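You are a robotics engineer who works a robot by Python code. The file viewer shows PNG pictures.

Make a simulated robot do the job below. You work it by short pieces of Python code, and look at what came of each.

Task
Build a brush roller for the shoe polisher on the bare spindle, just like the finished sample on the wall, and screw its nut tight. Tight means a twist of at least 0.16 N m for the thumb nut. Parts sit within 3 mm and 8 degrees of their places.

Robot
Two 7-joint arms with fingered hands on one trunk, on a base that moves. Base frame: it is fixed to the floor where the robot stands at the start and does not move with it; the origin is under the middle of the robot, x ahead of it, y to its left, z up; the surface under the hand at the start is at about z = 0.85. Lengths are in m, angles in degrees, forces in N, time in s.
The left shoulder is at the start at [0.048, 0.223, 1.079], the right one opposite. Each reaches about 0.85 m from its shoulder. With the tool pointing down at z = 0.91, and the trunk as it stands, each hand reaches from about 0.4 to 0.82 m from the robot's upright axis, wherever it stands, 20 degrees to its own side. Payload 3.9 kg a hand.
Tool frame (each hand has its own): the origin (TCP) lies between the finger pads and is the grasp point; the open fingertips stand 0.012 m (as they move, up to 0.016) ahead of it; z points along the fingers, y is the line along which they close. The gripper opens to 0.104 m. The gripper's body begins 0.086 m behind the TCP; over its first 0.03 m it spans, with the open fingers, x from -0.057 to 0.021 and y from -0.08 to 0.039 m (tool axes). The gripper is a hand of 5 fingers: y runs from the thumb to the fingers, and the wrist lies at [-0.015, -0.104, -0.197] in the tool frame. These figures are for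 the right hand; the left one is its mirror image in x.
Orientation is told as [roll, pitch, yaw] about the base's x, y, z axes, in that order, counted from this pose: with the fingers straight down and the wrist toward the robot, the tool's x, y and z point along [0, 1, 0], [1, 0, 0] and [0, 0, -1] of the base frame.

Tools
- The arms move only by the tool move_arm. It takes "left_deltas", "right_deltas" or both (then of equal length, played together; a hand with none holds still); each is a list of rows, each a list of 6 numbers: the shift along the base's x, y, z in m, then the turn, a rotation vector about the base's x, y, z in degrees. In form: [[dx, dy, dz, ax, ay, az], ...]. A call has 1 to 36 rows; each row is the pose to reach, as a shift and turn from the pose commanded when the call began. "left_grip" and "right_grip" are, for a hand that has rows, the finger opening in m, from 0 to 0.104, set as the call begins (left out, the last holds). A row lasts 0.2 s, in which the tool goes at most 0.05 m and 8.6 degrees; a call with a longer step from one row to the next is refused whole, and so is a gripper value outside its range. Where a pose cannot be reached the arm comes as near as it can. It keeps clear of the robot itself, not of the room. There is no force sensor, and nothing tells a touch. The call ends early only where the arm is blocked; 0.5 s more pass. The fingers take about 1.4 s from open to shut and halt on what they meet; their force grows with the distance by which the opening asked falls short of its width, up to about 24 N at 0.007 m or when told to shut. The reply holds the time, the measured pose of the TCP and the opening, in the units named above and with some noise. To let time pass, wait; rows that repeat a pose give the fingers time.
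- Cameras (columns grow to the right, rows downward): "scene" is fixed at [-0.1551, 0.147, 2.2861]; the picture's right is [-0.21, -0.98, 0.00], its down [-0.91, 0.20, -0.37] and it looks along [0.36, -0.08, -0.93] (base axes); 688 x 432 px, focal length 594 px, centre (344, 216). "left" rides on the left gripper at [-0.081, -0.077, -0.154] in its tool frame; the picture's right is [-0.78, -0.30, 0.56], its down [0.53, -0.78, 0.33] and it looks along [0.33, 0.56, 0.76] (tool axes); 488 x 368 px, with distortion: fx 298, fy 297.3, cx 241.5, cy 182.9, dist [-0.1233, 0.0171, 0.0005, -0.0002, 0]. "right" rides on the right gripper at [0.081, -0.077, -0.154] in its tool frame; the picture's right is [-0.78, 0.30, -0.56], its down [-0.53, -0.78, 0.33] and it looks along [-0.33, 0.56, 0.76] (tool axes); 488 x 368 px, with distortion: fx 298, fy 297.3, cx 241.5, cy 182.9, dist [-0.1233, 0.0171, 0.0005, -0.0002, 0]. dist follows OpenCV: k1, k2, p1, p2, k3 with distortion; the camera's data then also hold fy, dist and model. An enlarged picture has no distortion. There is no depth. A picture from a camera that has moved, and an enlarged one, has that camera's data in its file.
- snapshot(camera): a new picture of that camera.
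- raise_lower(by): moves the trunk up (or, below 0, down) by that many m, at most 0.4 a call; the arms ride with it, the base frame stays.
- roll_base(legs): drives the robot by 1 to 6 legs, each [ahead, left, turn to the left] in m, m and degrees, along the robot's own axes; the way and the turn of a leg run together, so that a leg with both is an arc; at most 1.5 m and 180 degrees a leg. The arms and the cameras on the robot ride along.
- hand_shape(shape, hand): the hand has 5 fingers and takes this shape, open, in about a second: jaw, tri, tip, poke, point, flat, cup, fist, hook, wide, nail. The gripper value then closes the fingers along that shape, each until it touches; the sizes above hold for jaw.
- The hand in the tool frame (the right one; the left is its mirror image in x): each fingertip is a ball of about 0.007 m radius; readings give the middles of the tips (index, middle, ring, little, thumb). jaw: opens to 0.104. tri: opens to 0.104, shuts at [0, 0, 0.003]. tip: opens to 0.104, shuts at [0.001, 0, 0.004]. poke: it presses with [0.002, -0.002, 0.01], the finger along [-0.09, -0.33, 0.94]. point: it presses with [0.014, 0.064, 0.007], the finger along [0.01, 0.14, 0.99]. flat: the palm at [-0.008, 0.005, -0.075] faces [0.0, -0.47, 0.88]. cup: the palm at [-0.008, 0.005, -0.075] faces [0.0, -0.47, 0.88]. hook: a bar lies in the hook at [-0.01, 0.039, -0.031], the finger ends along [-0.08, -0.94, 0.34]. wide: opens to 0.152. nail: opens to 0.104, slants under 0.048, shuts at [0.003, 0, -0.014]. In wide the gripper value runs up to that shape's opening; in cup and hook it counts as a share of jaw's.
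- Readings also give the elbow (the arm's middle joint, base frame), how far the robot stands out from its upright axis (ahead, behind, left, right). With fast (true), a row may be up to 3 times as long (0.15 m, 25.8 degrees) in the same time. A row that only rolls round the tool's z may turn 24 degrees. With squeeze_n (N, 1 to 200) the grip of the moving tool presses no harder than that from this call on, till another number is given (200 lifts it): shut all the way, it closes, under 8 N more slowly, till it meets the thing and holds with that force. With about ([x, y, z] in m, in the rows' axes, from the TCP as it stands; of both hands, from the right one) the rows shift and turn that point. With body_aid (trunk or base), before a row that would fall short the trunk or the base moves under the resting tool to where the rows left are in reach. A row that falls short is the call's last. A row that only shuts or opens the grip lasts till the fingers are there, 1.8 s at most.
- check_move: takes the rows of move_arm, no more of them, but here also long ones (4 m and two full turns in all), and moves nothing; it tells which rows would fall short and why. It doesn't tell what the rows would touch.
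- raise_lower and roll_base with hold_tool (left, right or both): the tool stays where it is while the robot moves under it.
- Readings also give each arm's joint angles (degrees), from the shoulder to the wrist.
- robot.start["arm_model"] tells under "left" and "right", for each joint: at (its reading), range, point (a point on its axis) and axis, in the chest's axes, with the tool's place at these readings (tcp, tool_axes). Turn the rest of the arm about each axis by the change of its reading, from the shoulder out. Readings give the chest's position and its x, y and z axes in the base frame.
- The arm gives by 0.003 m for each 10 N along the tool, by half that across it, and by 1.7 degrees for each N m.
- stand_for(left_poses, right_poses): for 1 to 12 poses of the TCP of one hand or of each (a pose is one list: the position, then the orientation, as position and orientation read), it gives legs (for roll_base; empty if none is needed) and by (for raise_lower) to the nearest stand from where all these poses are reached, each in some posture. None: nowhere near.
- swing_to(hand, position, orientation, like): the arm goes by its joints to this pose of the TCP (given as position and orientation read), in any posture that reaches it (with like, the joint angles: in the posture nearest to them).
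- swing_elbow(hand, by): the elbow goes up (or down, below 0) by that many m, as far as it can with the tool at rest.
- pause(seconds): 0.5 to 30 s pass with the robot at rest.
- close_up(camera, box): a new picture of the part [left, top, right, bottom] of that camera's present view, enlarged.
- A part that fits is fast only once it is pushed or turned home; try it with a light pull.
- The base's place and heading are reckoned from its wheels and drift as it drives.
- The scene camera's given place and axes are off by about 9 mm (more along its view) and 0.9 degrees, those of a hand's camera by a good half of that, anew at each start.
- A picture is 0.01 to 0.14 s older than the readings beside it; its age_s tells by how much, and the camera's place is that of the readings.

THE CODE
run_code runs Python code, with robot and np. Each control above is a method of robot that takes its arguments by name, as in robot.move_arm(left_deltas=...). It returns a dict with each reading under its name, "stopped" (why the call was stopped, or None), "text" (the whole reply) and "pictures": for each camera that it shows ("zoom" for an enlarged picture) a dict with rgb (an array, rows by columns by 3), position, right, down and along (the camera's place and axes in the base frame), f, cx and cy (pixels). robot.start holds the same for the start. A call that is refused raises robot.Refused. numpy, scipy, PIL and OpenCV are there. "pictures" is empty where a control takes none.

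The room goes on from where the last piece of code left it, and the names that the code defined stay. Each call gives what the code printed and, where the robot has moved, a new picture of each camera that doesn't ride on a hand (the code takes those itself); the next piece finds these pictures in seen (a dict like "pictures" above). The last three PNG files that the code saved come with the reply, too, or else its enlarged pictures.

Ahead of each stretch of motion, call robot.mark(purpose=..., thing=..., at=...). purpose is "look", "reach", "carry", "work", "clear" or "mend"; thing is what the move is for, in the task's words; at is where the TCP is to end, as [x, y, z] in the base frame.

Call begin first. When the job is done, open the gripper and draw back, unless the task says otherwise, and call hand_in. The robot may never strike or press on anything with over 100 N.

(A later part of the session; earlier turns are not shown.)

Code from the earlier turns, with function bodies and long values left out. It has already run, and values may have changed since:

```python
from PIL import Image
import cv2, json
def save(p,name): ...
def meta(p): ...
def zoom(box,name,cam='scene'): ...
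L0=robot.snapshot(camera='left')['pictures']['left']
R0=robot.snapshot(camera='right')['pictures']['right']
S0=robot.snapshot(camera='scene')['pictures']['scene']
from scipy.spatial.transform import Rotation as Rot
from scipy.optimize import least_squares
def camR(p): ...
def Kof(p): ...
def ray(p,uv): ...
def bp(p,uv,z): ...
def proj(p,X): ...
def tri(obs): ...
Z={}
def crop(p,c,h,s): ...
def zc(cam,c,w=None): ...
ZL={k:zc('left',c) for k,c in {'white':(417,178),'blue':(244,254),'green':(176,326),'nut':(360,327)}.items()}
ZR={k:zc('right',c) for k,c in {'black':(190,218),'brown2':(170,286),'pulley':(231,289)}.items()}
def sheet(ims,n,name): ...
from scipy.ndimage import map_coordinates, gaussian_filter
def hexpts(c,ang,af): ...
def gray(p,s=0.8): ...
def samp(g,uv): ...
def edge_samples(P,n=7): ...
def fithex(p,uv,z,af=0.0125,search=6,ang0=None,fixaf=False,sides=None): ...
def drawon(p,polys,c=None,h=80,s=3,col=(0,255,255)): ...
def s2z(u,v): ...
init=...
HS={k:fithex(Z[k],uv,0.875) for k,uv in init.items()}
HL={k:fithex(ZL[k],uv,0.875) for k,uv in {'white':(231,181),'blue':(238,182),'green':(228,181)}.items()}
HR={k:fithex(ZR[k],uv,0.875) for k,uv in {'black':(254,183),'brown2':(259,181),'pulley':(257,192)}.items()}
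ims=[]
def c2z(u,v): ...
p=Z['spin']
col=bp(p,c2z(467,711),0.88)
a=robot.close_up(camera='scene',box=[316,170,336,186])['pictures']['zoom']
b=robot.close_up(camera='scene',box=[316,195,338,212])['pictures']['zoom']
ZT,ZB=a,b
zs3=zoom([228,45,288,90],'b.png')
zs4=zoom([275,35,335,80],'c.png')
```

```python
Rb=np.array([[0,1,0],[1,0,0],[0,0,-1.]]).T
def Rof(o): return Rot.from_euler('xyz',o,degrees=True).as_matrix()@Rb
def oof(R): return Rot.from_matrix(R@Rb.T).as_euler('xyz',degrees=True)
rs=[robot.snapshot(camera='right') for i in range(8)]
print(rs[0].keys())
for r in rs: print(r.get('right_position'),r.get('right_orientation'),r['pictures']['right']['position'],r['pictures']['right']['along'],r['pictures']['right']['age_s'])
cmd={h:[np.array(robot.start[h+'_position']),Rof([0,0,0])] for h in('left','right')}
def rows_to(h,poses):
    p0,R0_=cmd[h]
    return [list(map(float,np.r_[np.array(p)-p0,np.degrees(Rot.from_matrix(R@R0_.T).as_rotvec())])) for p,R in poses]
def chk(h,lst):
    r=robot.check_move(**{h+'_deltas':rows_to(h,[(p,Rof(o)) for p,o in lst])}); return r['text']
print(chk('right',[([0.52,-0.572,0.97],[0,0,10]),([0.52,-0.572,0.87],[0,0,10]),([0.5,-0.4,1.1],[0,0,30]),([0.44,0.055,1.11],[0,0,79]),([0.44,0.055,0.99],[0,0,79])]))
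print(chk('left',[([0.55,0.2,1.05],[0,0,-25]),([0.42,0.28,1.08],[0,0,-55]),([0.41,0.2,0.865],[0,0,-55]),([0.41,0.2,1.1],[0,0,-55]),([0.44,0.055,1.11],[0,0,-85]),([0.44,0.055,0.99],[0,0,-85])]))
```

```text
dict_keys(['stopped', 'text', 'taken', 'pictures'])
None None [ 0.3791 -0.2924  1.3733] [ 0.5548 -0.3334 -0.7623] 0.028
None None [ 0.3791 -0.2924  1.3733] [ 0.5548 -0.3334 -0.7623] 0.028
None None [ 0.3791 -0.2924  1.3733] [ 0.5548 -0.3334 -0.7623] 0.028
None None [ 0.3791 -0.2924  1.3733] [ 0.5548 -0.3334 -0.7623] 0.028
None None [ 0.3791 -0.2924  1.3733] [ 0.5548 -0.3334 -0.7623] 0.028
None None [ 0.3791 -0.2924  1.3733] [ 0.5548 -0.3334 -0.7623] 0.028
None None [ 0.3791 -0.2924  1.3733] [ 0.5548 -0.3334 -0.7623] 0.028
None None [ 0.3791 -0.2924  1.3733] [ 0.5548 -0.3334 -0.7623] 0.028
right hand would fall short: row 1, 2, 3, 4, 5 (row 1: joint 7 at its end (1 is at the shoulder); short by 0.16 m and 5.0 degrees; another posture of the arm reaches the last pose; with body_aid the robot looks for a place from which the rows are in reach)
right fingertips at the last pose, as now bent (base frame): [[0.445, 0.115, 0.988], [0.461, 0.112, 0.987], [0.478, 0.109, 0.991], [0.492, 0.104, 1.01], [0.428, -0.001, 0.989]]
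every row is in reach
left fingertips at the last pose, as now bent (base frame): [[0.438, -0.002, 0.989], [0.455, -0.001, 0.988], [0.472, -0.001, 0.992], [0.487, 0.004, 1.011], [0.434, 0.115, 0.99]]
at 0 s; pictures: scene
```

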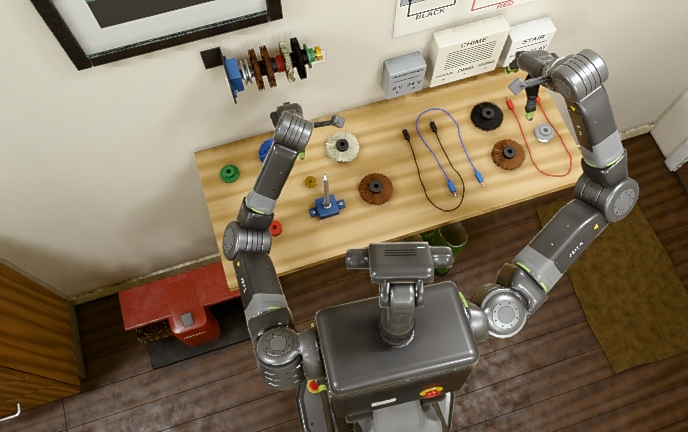

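```python
AM=robot.start['arm_model']
last=dict(robot.start)
def chest(): return np.array(last['chest position']),np.array(last['chest axes']).T
def rotm(a,t):
    K=np.array([[0,-a[2],a[1]],[a[2],0,-a[0]],[-a[1],a[0],0]]); return np.eye(3)+np.sin(t)*K+(1-np.cos(t))*K@K
def fk(h,q,full=False):
    m=AM[h]; R=np.eye(3); t=np.zeros(3); pts=[]
    for i in range(7):
        a=np.array(m['axis'][i]); a=a/np.linalg.norm(a); pt=np.array(m['point'][i])
        pts.append(R@pt+t)
        Ri=rotm(a,np.radians(q[i]-m['at'][i])); t=R@(pt-Ri@pt)+t; R=R@Ri
    cp,cR=chest()
    P=cp+cR@(R@np.array(m['tcp'])+t); RR=cR@R@np.array(m['tool_axes']).T
    return (P,RR,np.array([cp+cR@x for x in pts])) if full else (P,RR)
def ik(h,p,R,q0,w=0.002,qn=None):
    lo,hi=np.array(AM[h]['range']).T
    qn=np.array(q0 if qn is None else qn,float)
    def res(q):
        P,RR=fk(h,q); return np.r_[(P-p)*1000,np.degrees(Rot.from_matrix(RR@R.T).as_rotvec())*3,w*(q-qn)]
    o=least_squares(res,np.clip(q0,lo+1.01,hi-1.01),bounds=(lo+1,hi-1),max_nfev=60)
    return o.x,np.linalg.norm(o.fun[:6])
print(fk('right',last['right_joint angles'],True)); print(fk('left',last['left_joint angles'],True))
qf=np.array(last['right_joint angles']); qn=np.array([73,30,-31.6,91.6,23,-100,34.])
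for nm,p in (('pulley',[0.52,-0.572,0.875]),('brown2',[0.48,-0.458,0.875]),('black',[0.61,-0.44,0.875]),('brown1',[0.465,-0.085,0.875]),('spin hi',[0.44,0.055,1.11]),('spin lo',[0.44,0.055,0.99])):
    for yaw in (-60,-30,0,30,60,90,120):
        a,ea=ik('right',np.array(p),Rof([0,0,yaw]),qf); b,eb=ik('right',np.array(p),Rof([0,0,yaw]),qn)
        print(nm,yaw,'F',np.round(a).astype(int),round(ea,1),' N',np.round(b).astype(int),round(eb,1))
```

```text
(array([ 0.4551, -0.3719,  1.2203]), array([[ 0.0001,  1.    , -0.0017],
       [ 1.    , -0.0002,  0.0001],
       [ 0.    , -0.0017, -1.    ]]), array([[ 0.0479, -0.153 ,  1.0779],
       [ 0.0479, -0.2225,  1.0779],
       [ 0.096 , -0.3053,  1.0998],
       [ 0.2161, -0.49  ,  1.1667],
       [ 0.2657, -0.4688,  1.2496],
       [ 0.351 , -0.3869,  1.4178],
       [ 0.384 , -0.3869,  1.3738]]))
(array([0.5957, 0.0939, 0.9811]), array([[-0.0002,  1.    ,  0.0024],
       [ 1.    ,  0.0003, -0.0006],
       [-0.0007,  0.0024, -1.    ]]), array([[0.0479, 0.1541, 1.078 ],
       [0.0479, 0.2236, 1.078 ],
       [0.1363, 0.2389, 1.0377],
       [0.3509, 0.264 , 0.9584],
       [0.408 , 0.2163, 1.0234],
       [0.4907, 0.109 , 1.1781],
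       [0.5239, 0.1089, 1.1342]]))
pulley -60 F [  85   74  -76   87 -129   81 -106] 0.0  N [ 45  53  -7  87  21 -99  50] 0.0
pulley -30 F [  76   80  -65   87 -117   63 -139] 0.0  N [ 39  49   9  87  31 -90  16] 0.0
pulley 0 F [ 142   79 -145   84  -90   42 -171] 19.8  N [ 44  44  20  77  41 -94 -23] 0.0
pulley 30 F [ 142   81 -146   93 -105   38 -171] 90.4  N [ 54  52   7  59  62 -96 -53] 0.0
pulley 60 F [ -65  135   -9   26 -148  -87 -110] 0.0  N [  79   49   -7   26   60 -106  -91] 0.0
pulley 90 F [ -65  136   -2   25 -163  -95 -132] 26.7  N [  94   46  -46    7   77 -110 -124] 21.8
pulley 120 F [  91   49 -146    3 -163 -113 -151] 110.0  N [  99   42  -96    7  111 -114 -152] 37.4
brown2 -60 F [  85   74  -76  109 -130   95  -88] 0.0  N [  44   59  -22  109   32 -110   75] 0.0
brown2 -30 F [  88   83  -80  112 -124   72 -116] 0.0  N [  30   49    5  112   32 -101   35] 0.0
brown2 0 F [  90   87  -83  106 -104   55 -157] 0.0  N [ 26  51  13 106  53 -91   5] 0.0
brown2 30 F [ 148   84 -146  108 -101   47 -171] 52.6  N [ 31  54  11  94  72 -92 -28] 0.0
brown2 60 F [ 143   79 -146  114 -113   43 -171] 123.3  N [  44   55   -1   78   85 -101  -58] 0.0
brown2 90 F [ 134   76 -146  117 -134   34 -171] 189.0  N [  64   57  -28   62   97 -110  -87] 0.0
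brown2 120 F [  92   43 -146   10 -163 -114 -140] 106.3  N [  91   56  -77   49  114 -114 -120] 0.0
black -60 F [  88   52  -76   78 -134   91  -97] 0.0  N [  62   36  -25   78   12 -104   60] 0.0
black -30 F [  80   59  -65   83 -129   76 -127] 0.0  N [ 57  43 -21  83  28 -90  35] 0.0
black 0 F [  71   60  -51   79 -114   67 -167] 0.0  N [ 56  45 -15  79  47 -82   2] 0.0
black 30 F [ 130   60 -142   87  -90   29 -171] 56.7  N [ 62  44 -15  64  64 -86 -35] 0.0
black 60 F [ 131   62 -146   95 -111   18 -171] 118.1  N [ 77  39 -19  37  69 -97 -73] 0.0
black 90 F [  94   35 -146    3 -163 -101 -117] 55.9  N [  95   32  -45    7   80 -103 -111] 18.3
black 120 F [  94   35 -146    3 -163 -108 -139] 95.3  N [  97   29  -70    7   93 -110 -137] 40.7
brown1 -60 F [ 103   17  -97  105 -107  114  -36] 0.0  N [ 103   17  -97  105   73 -114  144] 0.0
brown1 -30 F [ 110   25 -104  117 -116   97  -58] 0.0  N [  89   26  -82  117   50 -114  111] 0.0
brown1 0 F [  93   36  -86  123 -129   90  -94] 0.0  N [  57   22  -46  123   26 -114   56] 0.0
brown1 30 F [  83   44  -74  122 -123   75 -133] 0.0  N [ 54  27 -38 122  43 -98  28] 0.0
brown1 60 F [ 112   46 -109  114  -90   42 -171] 1.3  N [ 53  28 -32 113  63 -93  -5] 0.0
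brown1 90 F [ 138   29 -146  120  -98    7 -171] 61.5  N [  55   21  -27  101   75 -104  -36] 0.0
brown1 120 F [ 136   28 -146  122 -123    3 -171] 110.3  N [  67   22  -41   87   93 -107  -63] 0.0
spin hi -60 F [ 142   -9 -102   70  -71  114  -51] 0.0  N [ 142   -9 -102   70  109 -114  129] 0.0
spin hi -30 F [130   0 -83  86 -93 114 -70] 0.0  N [ 130    0  -83   86   87 -114  110] 0.0
spin hi 0 F [125   9 -78  96 -98 101 -95] 0.0  N [ 114    5  -65   96   70 -114   82] 0.0
spin hi 30 F [ 117   15  -69   99  -98   92 -125] 0.0  N [  99    4  -47   99   63 -112   49] 0.0
spin hi 60 F [ 121   21  -77   94  -78   73 -160] 0.0  N [  94    5  -40   94   73 -106   19] 0.0
spin hi 90 F [ 100   12  -49   95  -90   94 -171] 51.1  N [  93    1  -35   83   85 -108  -12] 0.0
spin hi 120 F [  92    2  -35   95  -90  108 -171] 129.9  N [  97   -2  -37   67   98 -113  -41] 0.0
spin lo -60 F [124  -7 -99  83 -84 113 -37] 0.0  N [ 123   -7  -97   83   95 -114  144] 0.0
spin lo -30 F [ 118    1  -90   98 -100  108  -59] 0.0  N [ 113    1  -85   98   75 -114  120] 0.0
spin lo 0 F [ 115   10  -86  108 -109   96  -84] 0.0  N [  96    6  -68  108   55 -114   86] 0.0
spin lo 30 F [ 111   19  -84  111 -107   78 -115] 0.0  N [  85   10  -56  111   54 -105   52] 0.0
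spin lo 60 F [ 102   23  -76  106  -96   71 -154] 0.0  N [  77    8  -44  106   63 -100   17] 0.0
spin lo 90 F [ 104   23  -78  107  -90   66 -171] 47.6  N [  76    5  -39   95   77 -102  -15] 0.0
spin lo 120 F [ 144   -2 -145   80 -163  -64 -100] 0.0  N [  80    1  -40   80   90 -109  -45] 0.0
at 0 s; pictures: none, as the robot has not moved
```

```python
print(rs[0]['text'],rs[0]['taken'])
for y in (-25,-35):
    print(chk('right',[([0.49,-0.49,1.09],[0,0,y]),([0.52,-0.572,0.97],[0,0,y]),([0.52,-0.572,0.87],[0,0,y]),([0.52,-0.572,0.95],[0,0,y]),([0.48,-0.3,1.1],[0,0,y+20]),([0.44,0.055,1.11],[0,0,y+69]),([0.44,0.055,0.99],[0,0,y+69])]))
MOUNT={}
for h,P in (('left',L0),('right',R0)):
    Rt=Rof(robot.start[h+'_orientation']); MOUNT[h]=(Rt.T@(P['position']-np.array(robot.start[h+'_position'])),camR(P)@Rt); print(MOUNT[h])
def vcam(h,p,o):
    Rt=Rof(o); t,C=MOUNT[h]; C=C@Rt.T
    return dict(L0,position=np.array(p)+Rt@t,right=C[0],down=C[1],along=C[2])
pts={'tip':[0.44,0.055,1.06],'collar':[0.44,0.055,0.88],'red':[0.41,0.195,0.865],'nut':[0.52,0.085,0.865],'white':[0.61,-0.022,0.875],'brown1':[0.467,-0.083,0.875],'green':[0.6,0.285,0.865]}
for p,y in (([0.52,0.22,1.05],-35),([0.5,0.24,1.06],-50),([0.44,0.26,1.06],-60),([0.42,0.26,1.08],-55),([0.42,0.26,1.04],-70),([0.42,0.26,1.08],-75)):
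    c=vcam('left',p,[0,0,y]); print(p,y,{k:np.round(proj(c,v)).astype(int).tolist() for k,v in pts.items()})
# wall and boxes
print(bp(S0,(300,124),0.85),bp(S0,(470,81),0.85))
for a,b in (((399,58),(99,47)),((437,36),(196,65))):
    print(tri([(S0,a),(R0,b)]))
```

```text
taken 
right hand would fall short: row 6, 7 (row 6: the arm would meet the other arm; short by 0.031 m and 4.0 degrees; another posture of the arm reaches the last pose; with body_aid the robot looks for a place from which the rows are in reach)
right fingertips at the last pose, as now bent (base frame): [[0.477, 0.101, 0.988], [0.489, 0.09, 0.987], [0.501, 0.077, 0.991], [0.51, 0.065, 1.01], [0.397, 0.016, 0.989]]
right hand would fall short: row 6, 7 (row 6: the arm would meet the other arm; short by 0.021 m and 3.0 degrees; another posture of the arm reaches the last pose; with body_aid the robot looks for a place from which the rows are in reach)
right fingertips at the last pose, as now bent (base frame): [[0.484, 0.094, 0.988], [0.494, 0.08, 0.987], [0.504, 0.066, 0.991], [0.511, 0.053, 1.01], [0.39, 0.024, 0.989]]
(array([-0.0807, -0.0781, -0.1536]), array([[-0.7745, -0.2952,  0.5594],
       [ 0.5363, -0.7755,  0.3334],
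       [ 0.3355,  0.5581,  0.7589]]))
(array([ 0.0826, -0.078 , -0.1532]), array([[-0.7766,  0.2929, -0.5578],
       [-0.5331, -0.7773,  0.3342],
       [-0.3357,  0.5569,  0.7598]]))
[0.52, 0.22, 1.05] -35 {'tip': [483, 13], 'collar': [471, 154], 'red': [445, 299], 'nut': [386, 162], 'white': [351, 72], 'brown1': [483, 44], 'green': [256, 282]}
[0.5, 0.24, 1.06] -50 {'tip': [382, -10], 'collar': [414, 118], 'red': [428, 246], 'nut': [346, 146], 'white': [299, 80], 'brown1': [402, 33], 'green': [256, 283]}
[0.44, 0.26, 1.06] -60 {'tip': [272, 5], 'collar': [338, 109], 'red': [364, 213], 'nut': [287, 143], 'white': [243, 93], 'brown1': [322, 41], 'green': [224, 277]}
[0.42, 0.26, 1.08] -55 {'tip': [281, 21], 'collar': [341, 116], 'red': [356, 219], 'nut': [291, 144], 'white': [252, 92], 'brown1': [332, 46], 'green': [222, 267]}
[0.42, 0.26, 1.04] -70 {'tip': [209, 17], 'collar': [293, 114], 'red': [333, 209], 'nut': [250, 154], 'white': [203, 114], 'brown1': [272, 54], 'green': [205, 298]}
[0.42, 0.26, 1.08] -75 {'tip': [220, 54], 'collar': [294, 133], 'red': [338, 218], 'nut': [256, 172], 'white': [207, 136], 'brown1': [268, 78], 'green': [224, 310]}
[0.6959 0.0872 0.85  ] [ 0.7314 -0.4143  0.85  ]
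(array([ 0.6902, -0.1752,  1.0489]), [0.0183, 0.0183])
(array([ 0.7537, -0.2913,  1.0507]), [0.0018, 0.0018])
at 0 s; pictures: scene
```

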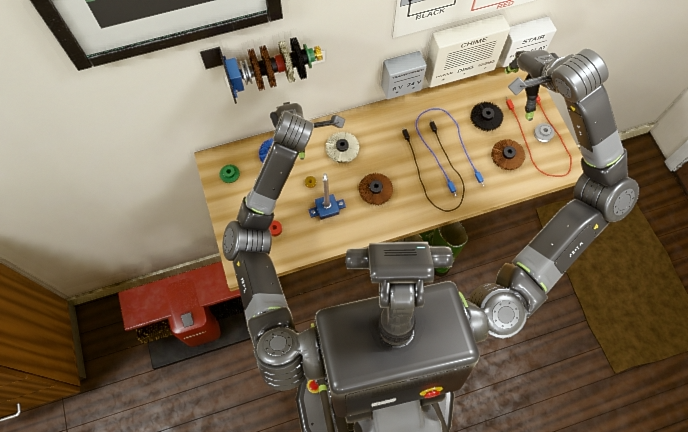

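```python
from scipy.spatial.transform import Slerp
from scipy.interpolate import PchipInterpolator
LOG=[]
def asR(o): 
    o=np.array(o,float); return o if o.shape==(3,3) else Rof(o)
def dense(h,keys):
    P=[cmd[h][0]]+[np.array(k[0],float) for k in keys]; Rs=[cmd[h][1]]+[asR(k[1]) for k in keys]
    rv=[np.degrees(Rot.from_matrix(R@Rs[0].T).as_rotvec()) for R in Rs]
    s=np.r_[0,np.cumsum([max(np.linalg.norm(P[i+1]-P[i])/0.05,np.linalg.norm(rv[i+1]-rv[i])/8.6,1e-3) for i in range(len(keys))])]
    f=PchipInterpolator(s,np.c_[np.array(P)-P[0],np.array(rv)])
    D=f(np.linspace(0,s[-1],400))
    dl=np.maximum(np.linalg.norm(np.diff(D[:,:3],axis=0),axis=1)/0.05,np.linalg.norm(np.diff(D[:,3:],axis=0),axis=1)/8.6)
    return D,np.r_[0,np.cumsum(dl+1e-9)]
def plan(left=None,right=None,speed=0.8,n=None,ease=0.25):
    ds={h:dense(h,k) for h,k in(('left',left),('right',right)) if k}
    if n is None: n=max(1,int(np.ceil(max(L[-1] for D,L in ds.values())*(1+ease)/speed)))
    t=np.arange(1,n+1)/n; u=t-ease*np.sin(2*np.pi*t)/(2*np.pi)
    return {h+'_deltas':np.array([np.interp(u*L[-1],L,D[:,j]) for j in range(6)]).T.tolist() for h,(D,L) in ds.items()}
def show(r):
    for h in('left','right'):
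        print(h,r[h+'_position'],r[h+'_orientation'],'open',r[h+'_opening'],'err mm',np.round((np.array(r[h+'_position'])-cmd[h][0])*1e3,1),'q',r[h+'_joint angles'])
    print('t',r['clock'],'stopped',r['stopped'],'base',r['robot x, y, heading'],'chest',r['chest position'])
def run(rows,quiet=False,**kw):
    global last
    r=robot.move_arm(**rows,**kw); last=r; LOG.append(r)
    for h in('left','right'):
        if h+'_deltas' in rows:
            d=np.array(rows[h+'_deltas'][-1]); cmd[h]=[cmd[h][0]+d[:3],Rot.from_rotvec(np.radians(d[3:])).as_matrix()@cmd[h][1]]
    if not quiet or r['stopped']: show(r)
    if r['stopped']: print(r['text'])
    return r
def go(left=None,right=None,speed=0.8,n=None,ease=0.25,**kw): return run(plan(left,right,speed,n,ease),**kw)
def snap(cam):
    p=robot.snapshot(camera=cam)['pictures'][cam]; p['cam']=cam; p['step']=len(LOG); return p
for p in [S0,L0,R0,ZT,ZB]+list(Z.values())+list(ZL.values())+list(ZR.values()): p['step']=0
_zc=zc
def zc(cam,c,w=None):
    p=_zc(cam,c,w); p['step']=len(LOG); return p
rows=plan(left=[([0.50,0.24,1.05],[-12,-4,-45])],right=[([0.49,-0.50,1.08],[4,12,-15])])
c=vcam('left',[0.50,0.24,1.05],[-12,-4,-45]); print({k:np.round(proj(c,v)).astype(int).tolist() for k,v in pts.items()})
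c=vcam('right',[0.49,-0.50,1.08],[4,12,-15]); print({k:np.round(proj(c,v['c'])).astype(int).tolist() for k,v in HR.items()})
t=robot.check_move(**rows)['text']; print(t,len(rows['left_deltas']))
```

```text
{'tip': [408, 28], 'collar': [406, 160], 'red': [402, 283], 'nut': [336, 175], 'white': [301, 104], 'brown1': [406, 81], 'green': [222, 295]}
{'black': [149, 143], 'brown2': [137, 243], 'pulley': [230, 231]}
every row is in reach
left fingertips at the last pose, as now bent (base frame): [[0.535, 0.196, 1.054], [0.548, 0.207, 1.05], [0.561, 0.218, 1.05], [0.571, 0.235, 1.066], [0.457, 0.283, 1.046]]
right fingertips at the last pose, as now bent (base frame): [[0.545, -0.507, 1.067], [0.541, -0.524, 1.064], [0.537, -0.54, 1.067], [0.535, -0.556, 1.085], [0.433, -0.483, 1.091]] 9
at 0 s; pictures: scene
```

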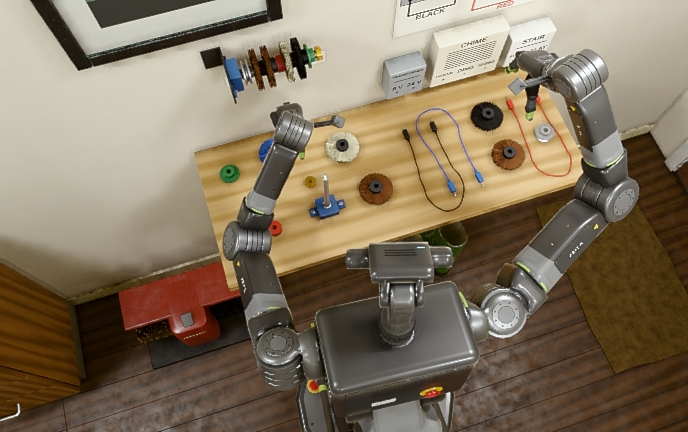

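```python
robot.mark(purpose='reach',thing='pulley (right hand); the left hand goes to wait over the red spacer',at=[0.52,-0.572,0.875])
r=run(rows)
L1=snap('left');R1=snap('right');S1=snap('scene')
sheet([L1,R1],2,'a.png')
for h,P in (('left',L1),('right',R1)):
    Rt=Rof(r[h+'_orientation']); print(Rt.T@(P['position']-np.array(r[h+'_position'])),camR(P)@Rt)
print(r['pictures'].keys())
```

```text
left [0.4981, 0.2401, 1.0527] [-12.0, -3.9, -44.9] open 0.1039 err mm [-1.9  0.1  2.7] q [75.4, 45.6, -23.3, 94.8, 90.6, -100.2, 0.1]
right [0.4904, -0.4984, 1.0813] [4.0, 11.9, -14.9] open 0.1038 err mm [0.4 1.6 1.3] q [112.1, 69.3, -68.1, 77.2, -99.6, 101.1, -158.2]
t 3.2 stopped None base [-0.0022, 0.0003, -0.1] chest [0.0101, -0.0017, 1.0842]
[-0.0809 -0.0774 -0.1523] [[-0.7759 -0.2966  0.5568]
 [ 0.5359 -0.7755  0.3336]
 [ 0.3329  0.5573  0.7607]]
[ 0.0815 -0.0798 -0.1537] [[-0.7762  0.2978 -0.5557]
 [-0.5354 -0.7768  0.3315]
 [-0.3329  0.5548  0.7625]]
dict_keys([])
at 3 s; pictures: scene, a.png
```

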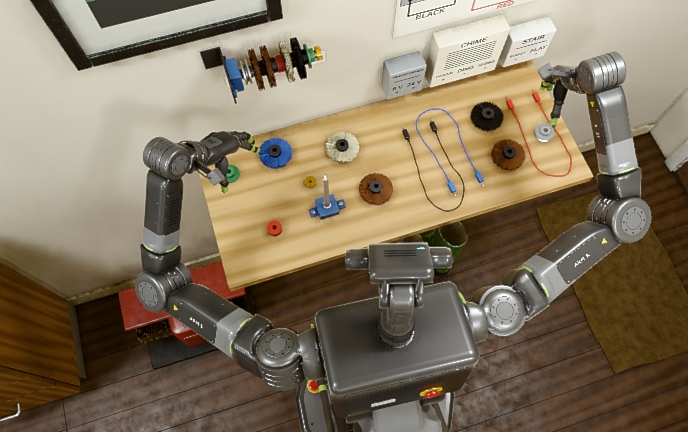

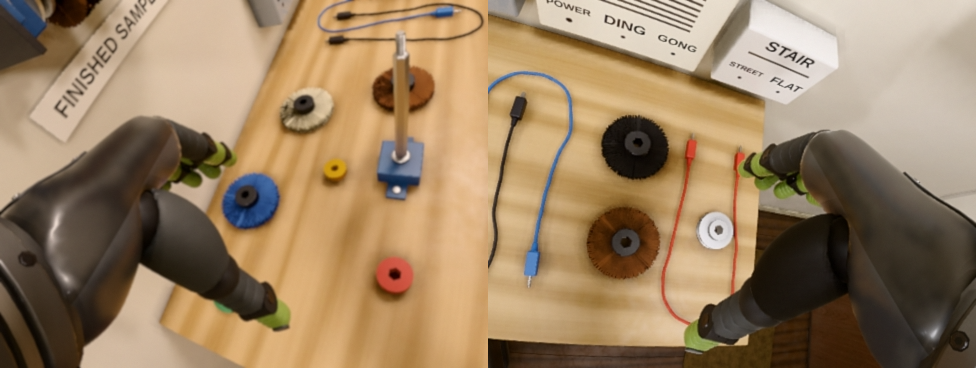

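```python
ZL1={k:zc('left',c) for k,c in {'white':(303,103),'blue':(245,195),'nut':(335,169),'red':(395,275),'collar':(400,160),'tip':(402,45)}.items()}
ZR1={k:zc('right',c) for k,c in {'black':(149,143),'brown2':(137,242),'pulley':(230,230)}.items()}
ZS1={k:zc('scene',c) for k,c in {'blue':(275,151),'red':(275,228),'lhand':(232,165),'rhand':(550,100)}.items()}
sheet(list(ZL1.values()),3,'a.png'); sheet(list(ZR1.values()),3,'b.png'); sheet(list(ZS1.values()),2,'c.png')
```

```text
at 3 s; pictures: a.png, b.png, c.png
```

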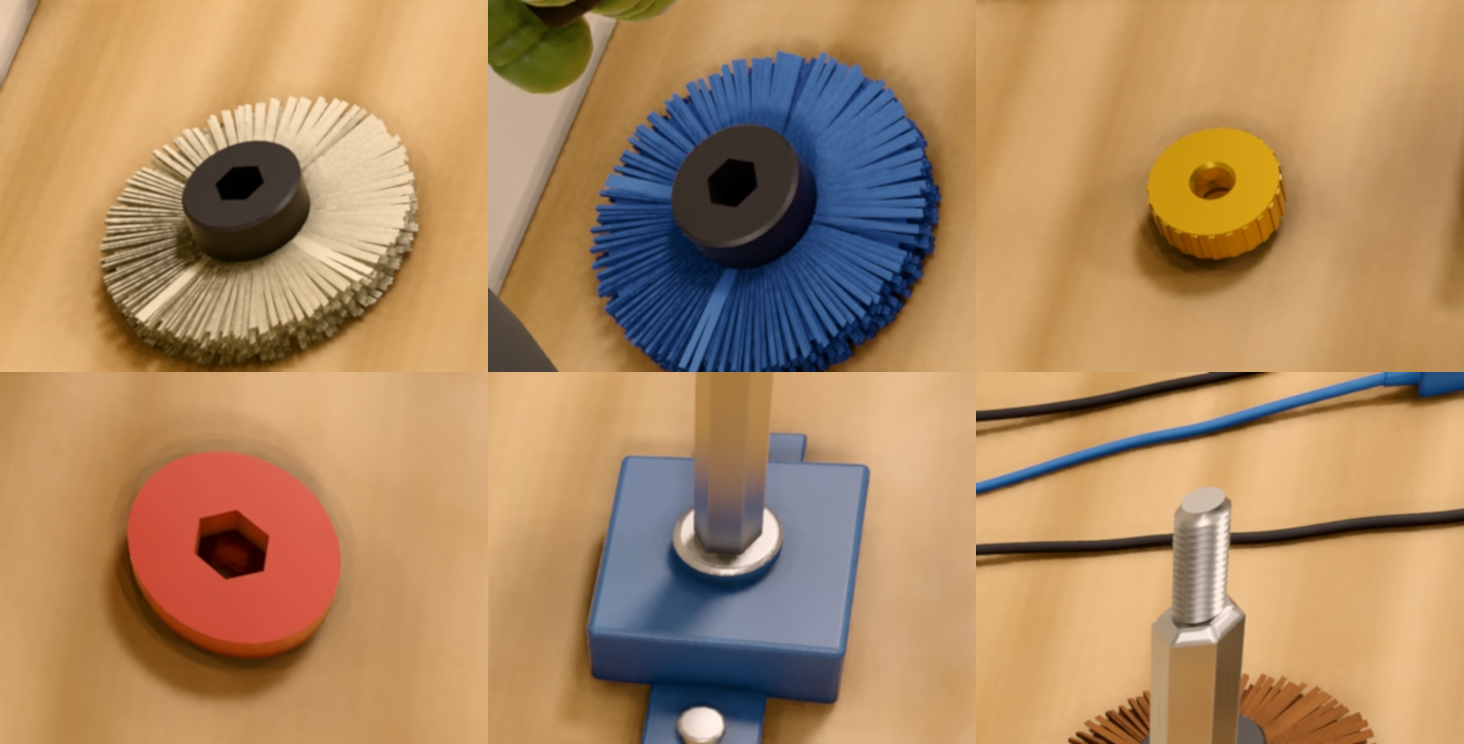

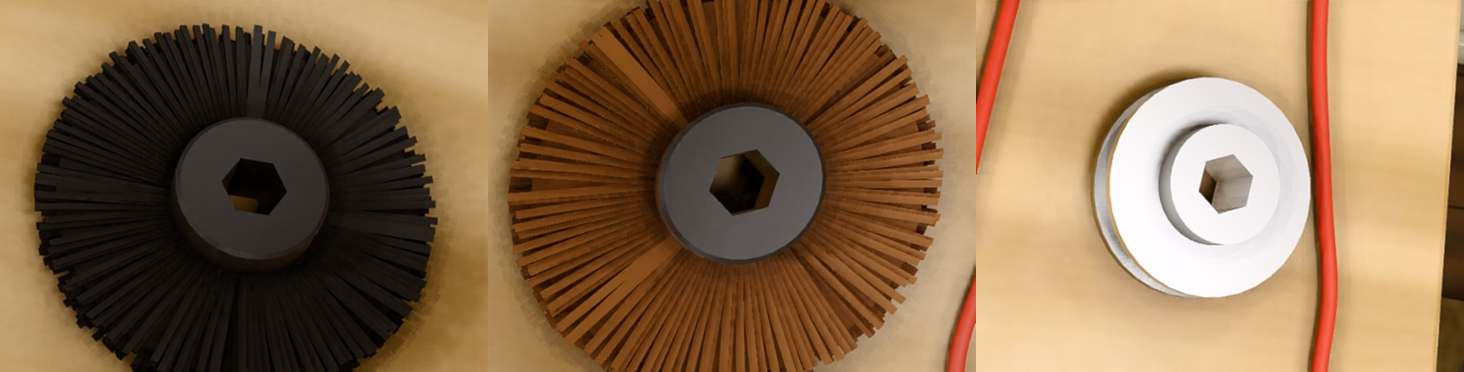

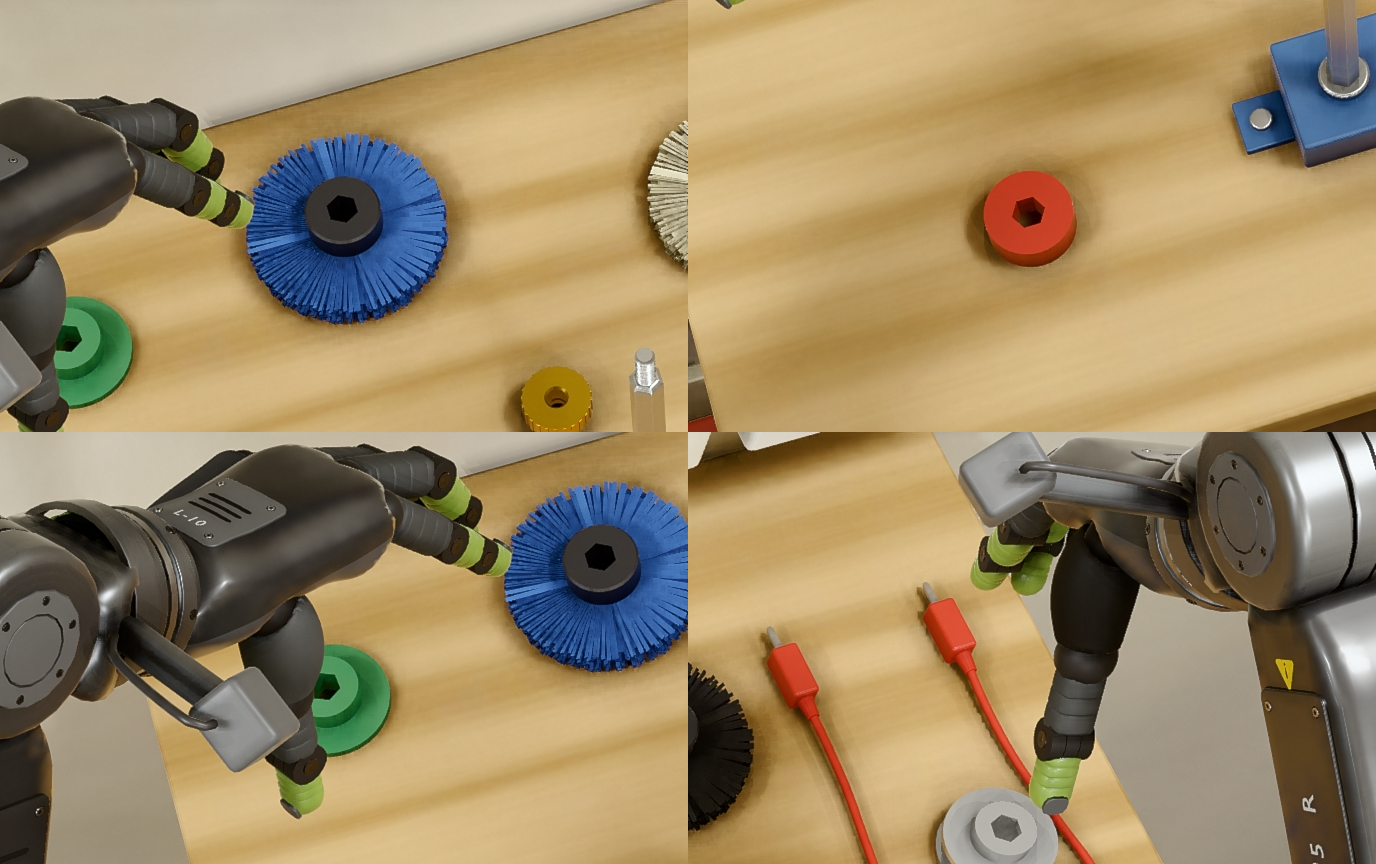

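```python
def circpts(c,r,a=None):
    if a is None: a=np.arange(0,360,5)
    a=np.radians(a); return np.c_[c[0]+r*np.cos(a),c[1]+r*np.sin(a),np.full(len(a),c[2])]
def fitcirc(p,c0,r,w=4,arc=None,fixr=False):
    im=np.asarray(p['rgb']).astype(float); gs=[gaussian_filter(im[...,i],0.8) for i in range(3)]
    A=np.arange(0,360,4.) if arc is None else np.array(arc,float); z=c0[2]; x=np.array([c0[0],c0[1],r])
    for ww in (w,max(w/2,2),2):
        P=proj(p,circpts([x[0],x[1],z],x[2],A)); T=proj(p,circpts([x[0],x[1],z],x[2],A+0.5))-P; T/=np.linalg.norm(T,axis=1,keepdims=True); nr=np.c_[T[:,1],-T[:,0]]
        s=np.arange(-ww,ww+.01,0.2); q=P[:,None]+nr[:,None]*s[None,:,None]
        d=np.sqrt(sum((samp(g,q+nr[:,None]*0.7)-samp(g,q-nr[:,None]*0.7))**2 for g in gs))
        e=P+nr*s[d.argmax(1)][:,None]
        res=lambda y:((proj(p,circpts([y[0],y[1],z],r if fixr else y[2],A))-e)*nr).sum(1)
        o=least_squares(res,x,loss='cauchy',f_scale=0.4,x_scale=1e-3); x=o.x
        if fixr: x[2]=r
    c=np.array([x[0],x[1],z])
    return dict(c=c,r=x[2],uv=proj(p,c),P=proj(p,circpts(c,x[2])),rms=np.median(abs(o.fun)),p=p)
HL1={k:fithex(ZL1[k],uv,0.875) for k,uv in {'white':(239,183),'blue':(244,182),'red':(232,172)}.items()}
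HR1={k:fithex(ZR1[k],uv,0.875) for k,uv in {'black':(254,185),'brown2':(256,182),'pulley':(249,183)}.items()}
HS['blue']=fithex(ZS1['blue'],(342,208),0.875)
CN=[fitcirc(Z['nut'],bp(Z['nut'],s2z(726,711),0.866),0.015),fitcirc(ZL['nut'],bp(ZL['nut'],(230,178),0.866),0.015,w=8),fitcirc(ZL1['nut'],bp(ZL1['nut'],(238,182),0.866),0.015)]
CT=[fitcirc(ZT,bp(ZT,(330,155),1.059),0.003,w=3),fitcirc(ZL1['tip'],bp(ZL1['tip'],(228,128),1.059),0.003,w=3)]
CC=[fitcirc(ZB,bp(ZB,(343,228),0.88),0.011,w=4),fitcirc(ZL1['collar'],bp(ZL1['collar'],(240,167),0.88),0.011,w=4)]
ims=[]
for H in (HL1,HR1,{'b':HS['blue']}):
    for k,h in H.items(): print(k,h['c'],round(h['ang'],1),round(h['af']*1e3,2),round(h['rms'],2)); ims.append(drawon(h['p'],[h['P']],h=60,s=2))
for h in CN+CT+CC:
    print(h['c'],h['r'],h['rms']); big=h['r']>0.005; ims.append(drawon(h['p'],[h['P']],h=120 if big else 40,s=1 if big else 3))
sheet(ims,5,'a.png')
```

```text
white [ 0.6071 -0.0296  0.875 ] 6.2 12.11 0.14
blue [0.6279 0.1481 0.875 ] 5.6 12.17 0.14
red [0.4164 0.1886 0.875 ] 35.6 11.87 0.74
black [ 0.6076 -0.4387  0.875 ] 39.8 12.48 0.42
brown2 [ 0.4806 -0.4574  0.875 ] 55.4 12.53 0.21
pulley [ 0.5224 -0.5736  0.875 ] 56.3 12.39 0.17
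b [0.6174 0.1692 0.875 ] 5.7 12.44 0.13
[0.5105 0.0932 0.866 ] 0.015089407472573847 0.20669778917530934
[0.5284 0.0768 0.866 ] 0.014591393633437729 0.36337331743236945
[0.5231 0.0739 0.866 ] 0.014727090425781627 0.2227093160112985
[0.4305 0.0642 1.059 ] 0.002994897773928534 0.37279205011471334
[0.4434 0.0559 1.059 ] 0.0027963541501385782 0.18204113994678392
[0.4307 0.0647 0.88  ] 0.011019677536838093 0.21539472763728673
[0.445  0.0471 0.88  ] 0.010473437634978646 0.6190956424253704
at 3 s; pictures: a.png
```

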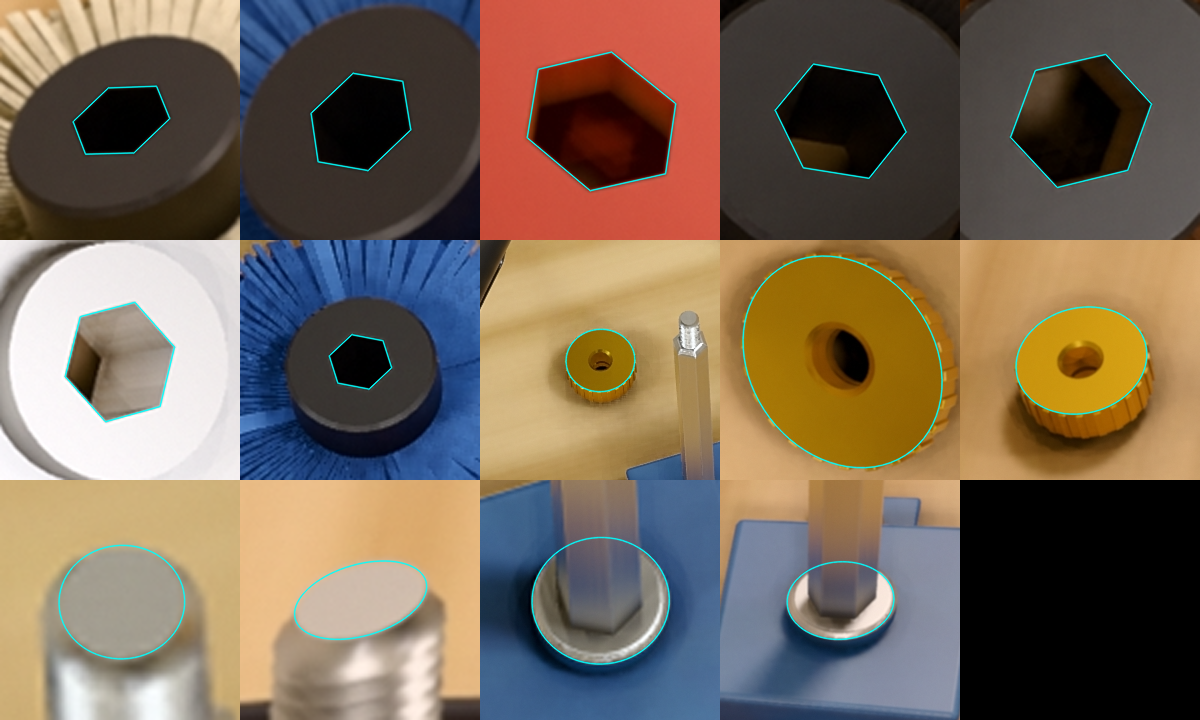

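```python
OBS=[]
for H in (HS,HL,HR,HL1,HR1):
    for k,h in H.items(): OBS.append((k,'hex',h))
for k,Ls in (('nut',CN),('tip',CT),('collar',CC)):
    for h in Ls: OBS.append((k,'pt',h))
CAL={c:np.zeros(6) for c in('scene','left','right')}; PN={}
def corr(p,cal=None,pn=None,usepn=True):
    cal=CAL if cal is None else cal; pn=PN if pn is None else pn
    x=cal[p['cam']].copy()
    if usepn: x=x+pn.get((p['cam'],p['step']),0)
    C=camR(p); C2=Rot.from_rotvec(np.radians(x[3:])).as_matrix()@C
    return dict(p,position=np.array(p['position'])+C.T@x[:3]*1e-3,right=C2[0],down=C2[1],along=C2[2],raw=p)
HT={'white':26,'blue':26,'brown1':26,'brown2':26,'black':26,'pulley':22,'red':16,'green':14,'nut':16}
W={}
def BA(sp=0.4,sr=0.08,verbose=True,extra=None):
    global CAL,PN,W,TABLE,AF
    names=sorted({k for k,_,_ in OBS}); steps=sorted({(h['p']['cam'],h['p']['step']) for _,_,h in OBS if h['p']['cam']!='scene'})
    x0=[np.r_[CAL['scene'],CAL['left'],CAL['right']],[850,12.45]]
    for k in names:
        h=[h for kk,_,h in OBS if kk==k][0]; x0.append(np.r_[h['c']*1e3,h.get('ang',0)])
    x0.append(np.zeros(6*len(steps))); x0=np.concatenate(x0)
    def unpack(x):
        cal={'scene':x[:6],'left':x[6:12],'right':x[12:18]}; w={k:x[20+4*i:24+4*i] for i,k in enumerate(names)}
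        o=20+4*len(names); pn={s:x[o+6*i:o+6*i+6] for i,s in enumerate(steps)}; return cal,x[18],x[19],w,pn
    def res(x,det=False):
        cal,tb,af,w,pn=unpack(x); R=[];D=[]
        for k,ty,h in OBS:
            p=corr(h['p'].get('raw',h['p']),cal,pn); c=w[k][:3]*1e-3; sc=max(1,p['f']/(3560 if p['cam']=='scene' else 1700))
            e=(proj(p,c)-h['uv'])/sc; R.append(e/(0.5 if ty=='hex' else 0.8)); D.append((k,p['cam'],p['step'],np.round(e,1)))
            if ty=='hex':
                a=w[k][3]+np.round((h['ang']-w[k][3])/60)*60
                P=proj(p,hexpts(c,a,af*1e-3))-proj(p,c); Q=h['P']-h['uv']
                j=np.argmin(np.linalg.norm(Q-P[0],axis=1)); R.append(((P-np.roll(Q,-j,0))/sc/0.6).ravel())
        R+= [cal['scene']/np.array([6,6,12,.6,.6,.6]),cal['left']/np.array([3.5,3.5,5,.35,.35,.35]),cal['right']/np.array([3.5,3.5,5,.35,.35,.35]),[(tb-850)/4]]
        for s in steps: R.append(pn[s]/np.array([sp]*3+[sr]*3))
        for k in names:
            R.append([w[k][3]*1e-4])
            if k in HT: R.append([(w[k][2]-tb-HT[k])/1.0])
            if HT.get(k)==26: R.append([(w[k][2]-w['white'][2])/0.1])
        R.append((w['tip'][:2]-w['collar'][:2])/0.1)
        if extra: R.append(extra(cal,pn,w))
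        return D if det else np.concatenate(R)
    o=least_squares(res,x0,loss='soft_l1',f_scale=2.0,x_scale='jac')
    cov=np.linalg.pinv(o.jac.T@o.jac); sd=np.sqrt(np.diag(cov))
    CAL,TABLE,AF,W,PN=unpack(o.x); sc,st,sa,sw,_=unpack(sd)
    if verbose:
        print('cost',round(o.cost,1),'n',len(o.fun)-len(o.x),'table',round(TABLE,1),round(st,1),'AF',round(AF,2))
        for c in CAL: print(c,np.round(CAL[c],2),np.round(sc[c],2))
        for k in W: print(k,np.round(W[k],1),np.round(sw[k][:3],1))
        for s in PN: print(s,np.round(PN[s],2))
        print([d for d in res(o.x,True) if abs(d[3]).max()>1])
BA()
```

```text
cost 11.2 n 276 table 850.1 2.3 AF 12.42
scene [ 3.09 -1.05 10.24 -0.3  -0.27 -0.39] [3.52 2.76 5.45 0.09 0.12 0.14]
left [ -1.48   6.45 -10.29  -0.13  -0.15  -0.37] [1.62 1.72 2.09 0.13 0.12 0.14]
right [ 0.19 -1.96  0.05 -0.12  0.23  0.23] [2.75 2.02 2.27 0.21 0.21 0.17]
black [ 609.5 -436.5  875.9   40.2] [2.  2.4 2.3]
blue [624.8 154.6 875.8   5.1] [1.1 1.  2.3]
brown1 [462.6 -84.1 875.8  54.1] [1.3 1.5 2.3]
brown2 [ 482.7 -455.8  875.8   55.8] [1.9 2.4 2.3]
collar [438.8  51.9 878.2  -0. ] [1.2 1.2 2.4]
green [593.5 284.8 865.6  11. ] [1.2 1.  2.3]
nut [518.2  79.7 865.8   0. ] [1.1 1.1 2.3]
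pulley [ 525.6 -573.   872.1   56.8] [2.2 2.8 2.4]
red [411.  194.9 866.   35.2] [1.2 1.1 2.3]
tip [ 438.8   51.9 1054.7   -0. ] [1.2 1.2 2.4]
white [602.2 -25.2 875.8   5.8] [1.2 1.3 2.3]
('left', 0) [ 0.05  0.07 -0.01 -0.   -0.02 -0.01]
('left', 1) [-0.07 -0.01 -0.04 -0.01  0.01 -0.01]
('right', 0) [-0.02  0.07 -0.01  0.02  0.02  0.03]
('right', 1) [ 0.02 -0.1   0.01 -0.02 -0.01 -0.02]
[]
at 3 s; pictures: none, as the robot has not moved
```

```python
def vc(h,p,o): return corr(dict(vcam(h,p,o),cam=h,step=-1))
for p,o in (([0.45,0.24,1.08],[-15,-5,-55]),([0.44,0.24,1.07],[-15,-8,-60]),([0.44,0.25,1.07],[-18,-8,-60])):
    c=vc('left',p,o); print(p,o,c['position'],{k:np.round(proj(c,v[:3]*1e-3)).astype(int).tolist() for k,v in W.items()},proj(c,[0.439,0.052,1.09]))
rows=plan(left=[([0.44,0.25,1.07],[-18,-8,-60])],right=[([0.5256,-0.573,0.93],[0,0,-27])])
t=robot.check_move(**rows)['text']; print(t,len(rows['left_deltas']))
```

```text
[0.45, 0.24, 1.08] [-15, -5, -55] [0.3617 0.3043 1.2468] {'black': [292, 9], 'blue': [208, 216], 'brown1': [333, 102], 'brown2': [343, -4], 'collar': [337, 166], 'green': [199, 304], 'nut': [284, 183], 'pulley': [331, -21], 'red': [343, 266], 'tip': [315, 68], 'white': [251, 129]} [307.7224  37.4739]
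[0.44, 0.24, 1.07] [-15, -8, -60] [0.3534 0.3192 1.2312] {'black': [270, 27], 'blue': [196, 229], 'brown1': [315, 110], 'brown2': [318, 12], 'collar': [322, 170], 'green': [191, 319], 'nut': [271, 191], 'pulley': [306, -3], 'red': [335, 268], 'tip': [290, 70], 'white': [236, 141]} [280.3126  40.0787]
[0.44, 0.25, 1.07] [-18, -8, -60] [0.3612 0.334  1.2328] {'black': [267, 31], 'blue': [190, 225], 'brown1': [309, 112], 'brown2': [314, 18], 'collar': [316, 169], 'green': [183, 313], 'nut': [265, 189], 'pulley': [303, 4], 'red': [328, 264], 'tip': [291, 69], 'white': [231, 140]} [282.7515  39.1872]
every row is in reach
left fingertips at the last pose, as now bent (base frame): [[0.462, 0.199, 1.079], [0.477, 0.205, 1.073], [0.492, 0.213, 1.072], [0.507, 0.227, 1.085], [0.409, 0.302, 1.062]]
right fingertips at the last pose, as now bent (base frame): [[0.579, -0.592, 0.928], [0.572, -0.608, 0.927], [0.565, -0.623, 0.931], [0.556, -0.636, 0.95], [0.472, -0.545, 0.929]] 6
at 3 s; pictures: scene
```

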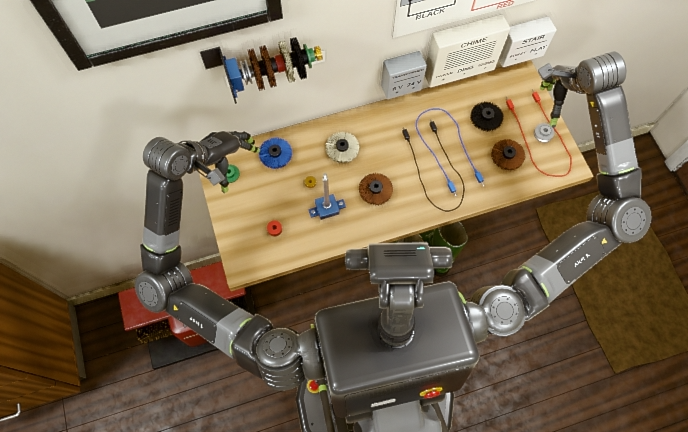

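```python
r=run(rows,right_grip=0.042)
L2=snap('left');R2=snap('right');S2=snap('scene')
sheet([L2,R2],2,'a.png'); print(r['right_fingertips'])
def addhex(k,cam,full,add=True,**kw):
    c=W[k][:3]*1e-3; uv=proj(corr(full),c); p=zc(cam,uv); pc=corr(p)
    h=fithex(pc,proj(pc,c),c[2],ang0=W[k][3],**kw); print(k,cam,np.round((h['c']-c)*1e3,2),round(h['ang'],1),round(h['af']*1e3,2),round(h['rms'],2))
    if add: OBS.append((k,'hex',h))
    return h
def addpt(k,cam,full,r,add=True,**kw):
    c=W[k][:3]*1e-3; uv=proj(corr(full),c); p=zc(cam,uv); pc=corr(p)
    h=fitcirc(pc,c,r,**kw); print(k,cam,np.round((h['c']-c)*1e3,2),round(h['r']*1e3,2),round(h['rms'],2))
    if add: OBS.append((k,'pt',h))
    return h
for k in W: print(k,proj(corr(L2),W[k][:3]*1e-3),proj(corr(R2),W[k][:3]*1e-3))
```

```text
left [0.4395, 0.2513, 1.0714] [-17.9, -8.2, -60.0] open 0.1039 err mm [-0.5  1.3  1.4] q [74.7, 51.5, -21.9, 94.2, 110.9, -102.1, -8.2]
right [0.5231, -0.572, 0.9294] [0.2, 0.0, -26.9] open 0.0382 err mm [-2.5  1.  -0.6] q [92.6, 80.1, -75.0, 85.0, -111.5, 68.3, -146.3]
t 4.8 stopped None base [-0.0022, 0.0003, -0.1] chest [0.0097, -0.0018, 1.082]
[[0.0056, 0.0262, 0.0038], [-0.0116, 0.0278, 0.0044], [-0.027, 0.0291, -0.0002], [-0.0422, 0.0315, -0.012], [-0.0001, -0.0256, 0.0029]]
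black [267.0202  30.415 ] [ 19.4694 117.5677]
blue [190.6604 223.33  ] [12181.4043  2696.9117]
brown1 [309.292  110.8599] [ 98399.1905 -10651.9654]
brown2 [314.2072  17.781 ] [ 22.9571 319.599 ]
collar [315.7966 168.3267] [3349.6762 -110.4751]
green [183.8181 311.6754] [2949.5347  613.6184]
nut [265.1308 188.1574] [10197.6006   571.5774]
pulley [302.7197   3.6612] [201.8814 250.418 ]
red [328.0435 262.6394] [1387.0176   75.7218]
tip [291.0098  67.9336] [618.8783 189.6061]
white [231.6073 139.3379] [1105121.5153  204191.0859]
at 5 s; pictures: scene, a.png
```

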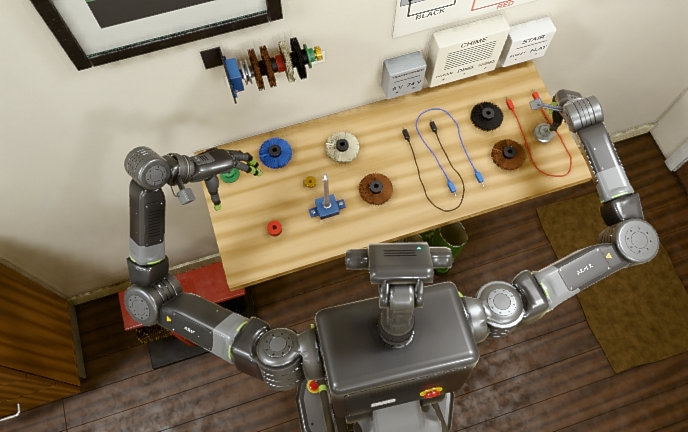

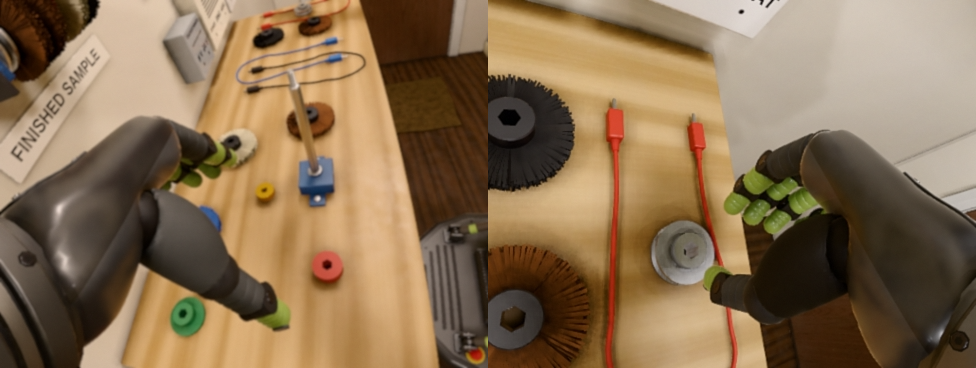

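```python
hs=[addhex('black','right',R2),addhex('brown2','right',R2),addhex('pulley','right',R2,add=False),addhex('red','left',L2),addhex('green','left',L2),addhex('brown1','left',L2,add=False),addhex('black','left',L2,add=False),addhex('brown2','left',L2,add=False),
 addpt('nut','left',L2,0.015,w=6),addpt('tip','left',L2,0.0029,w=6,add=False),addpt('collar','left',L2,0.011,w=6,add=False)]
sheet([drawon(h['p'],[h['P']],h=120 if i<3 or i in(8,10) else 60,s=1 if i<3 or i in(8,10) else 2) for i,h in enumerate(hs)],4,'a.png')
sheet([hs[2]['p'],hs[9]['p'],hs[10]['p']],3,'b.png')
```

```text
black right [ 0.46 -1.1   0.  ] 40.2 12.5 0.14
brown2 right [ 0.3  -1.01  0.  ] 56.1 12.56 0.14
pulley right [ 0.02 -1.23  0.  ] 56.4 11.96 2.6
red left [0.98 2.82 0.  ] 35.0 12.36 0.14
green left [0.77 2.75 0.  ] 10.7 12.34 0.19
brown1 left [1.   3.62 0.  ] 54.2 12.0 0.38
black left [0.68 6.49 0.  ] 40.3 11.75 0.27
brown2 left [1.16 6.06 0.  ] 57.0 11.96 0.22
nut left [0.71 3.26 0.  ] 14.92 0.26
tip left [ 0.44 -2.74  0.  ] 3.27 1.51
collar left [0.79 1.85 0.  ] 9.87 0.36
at 5 s; pictures: a.png, b.png
```

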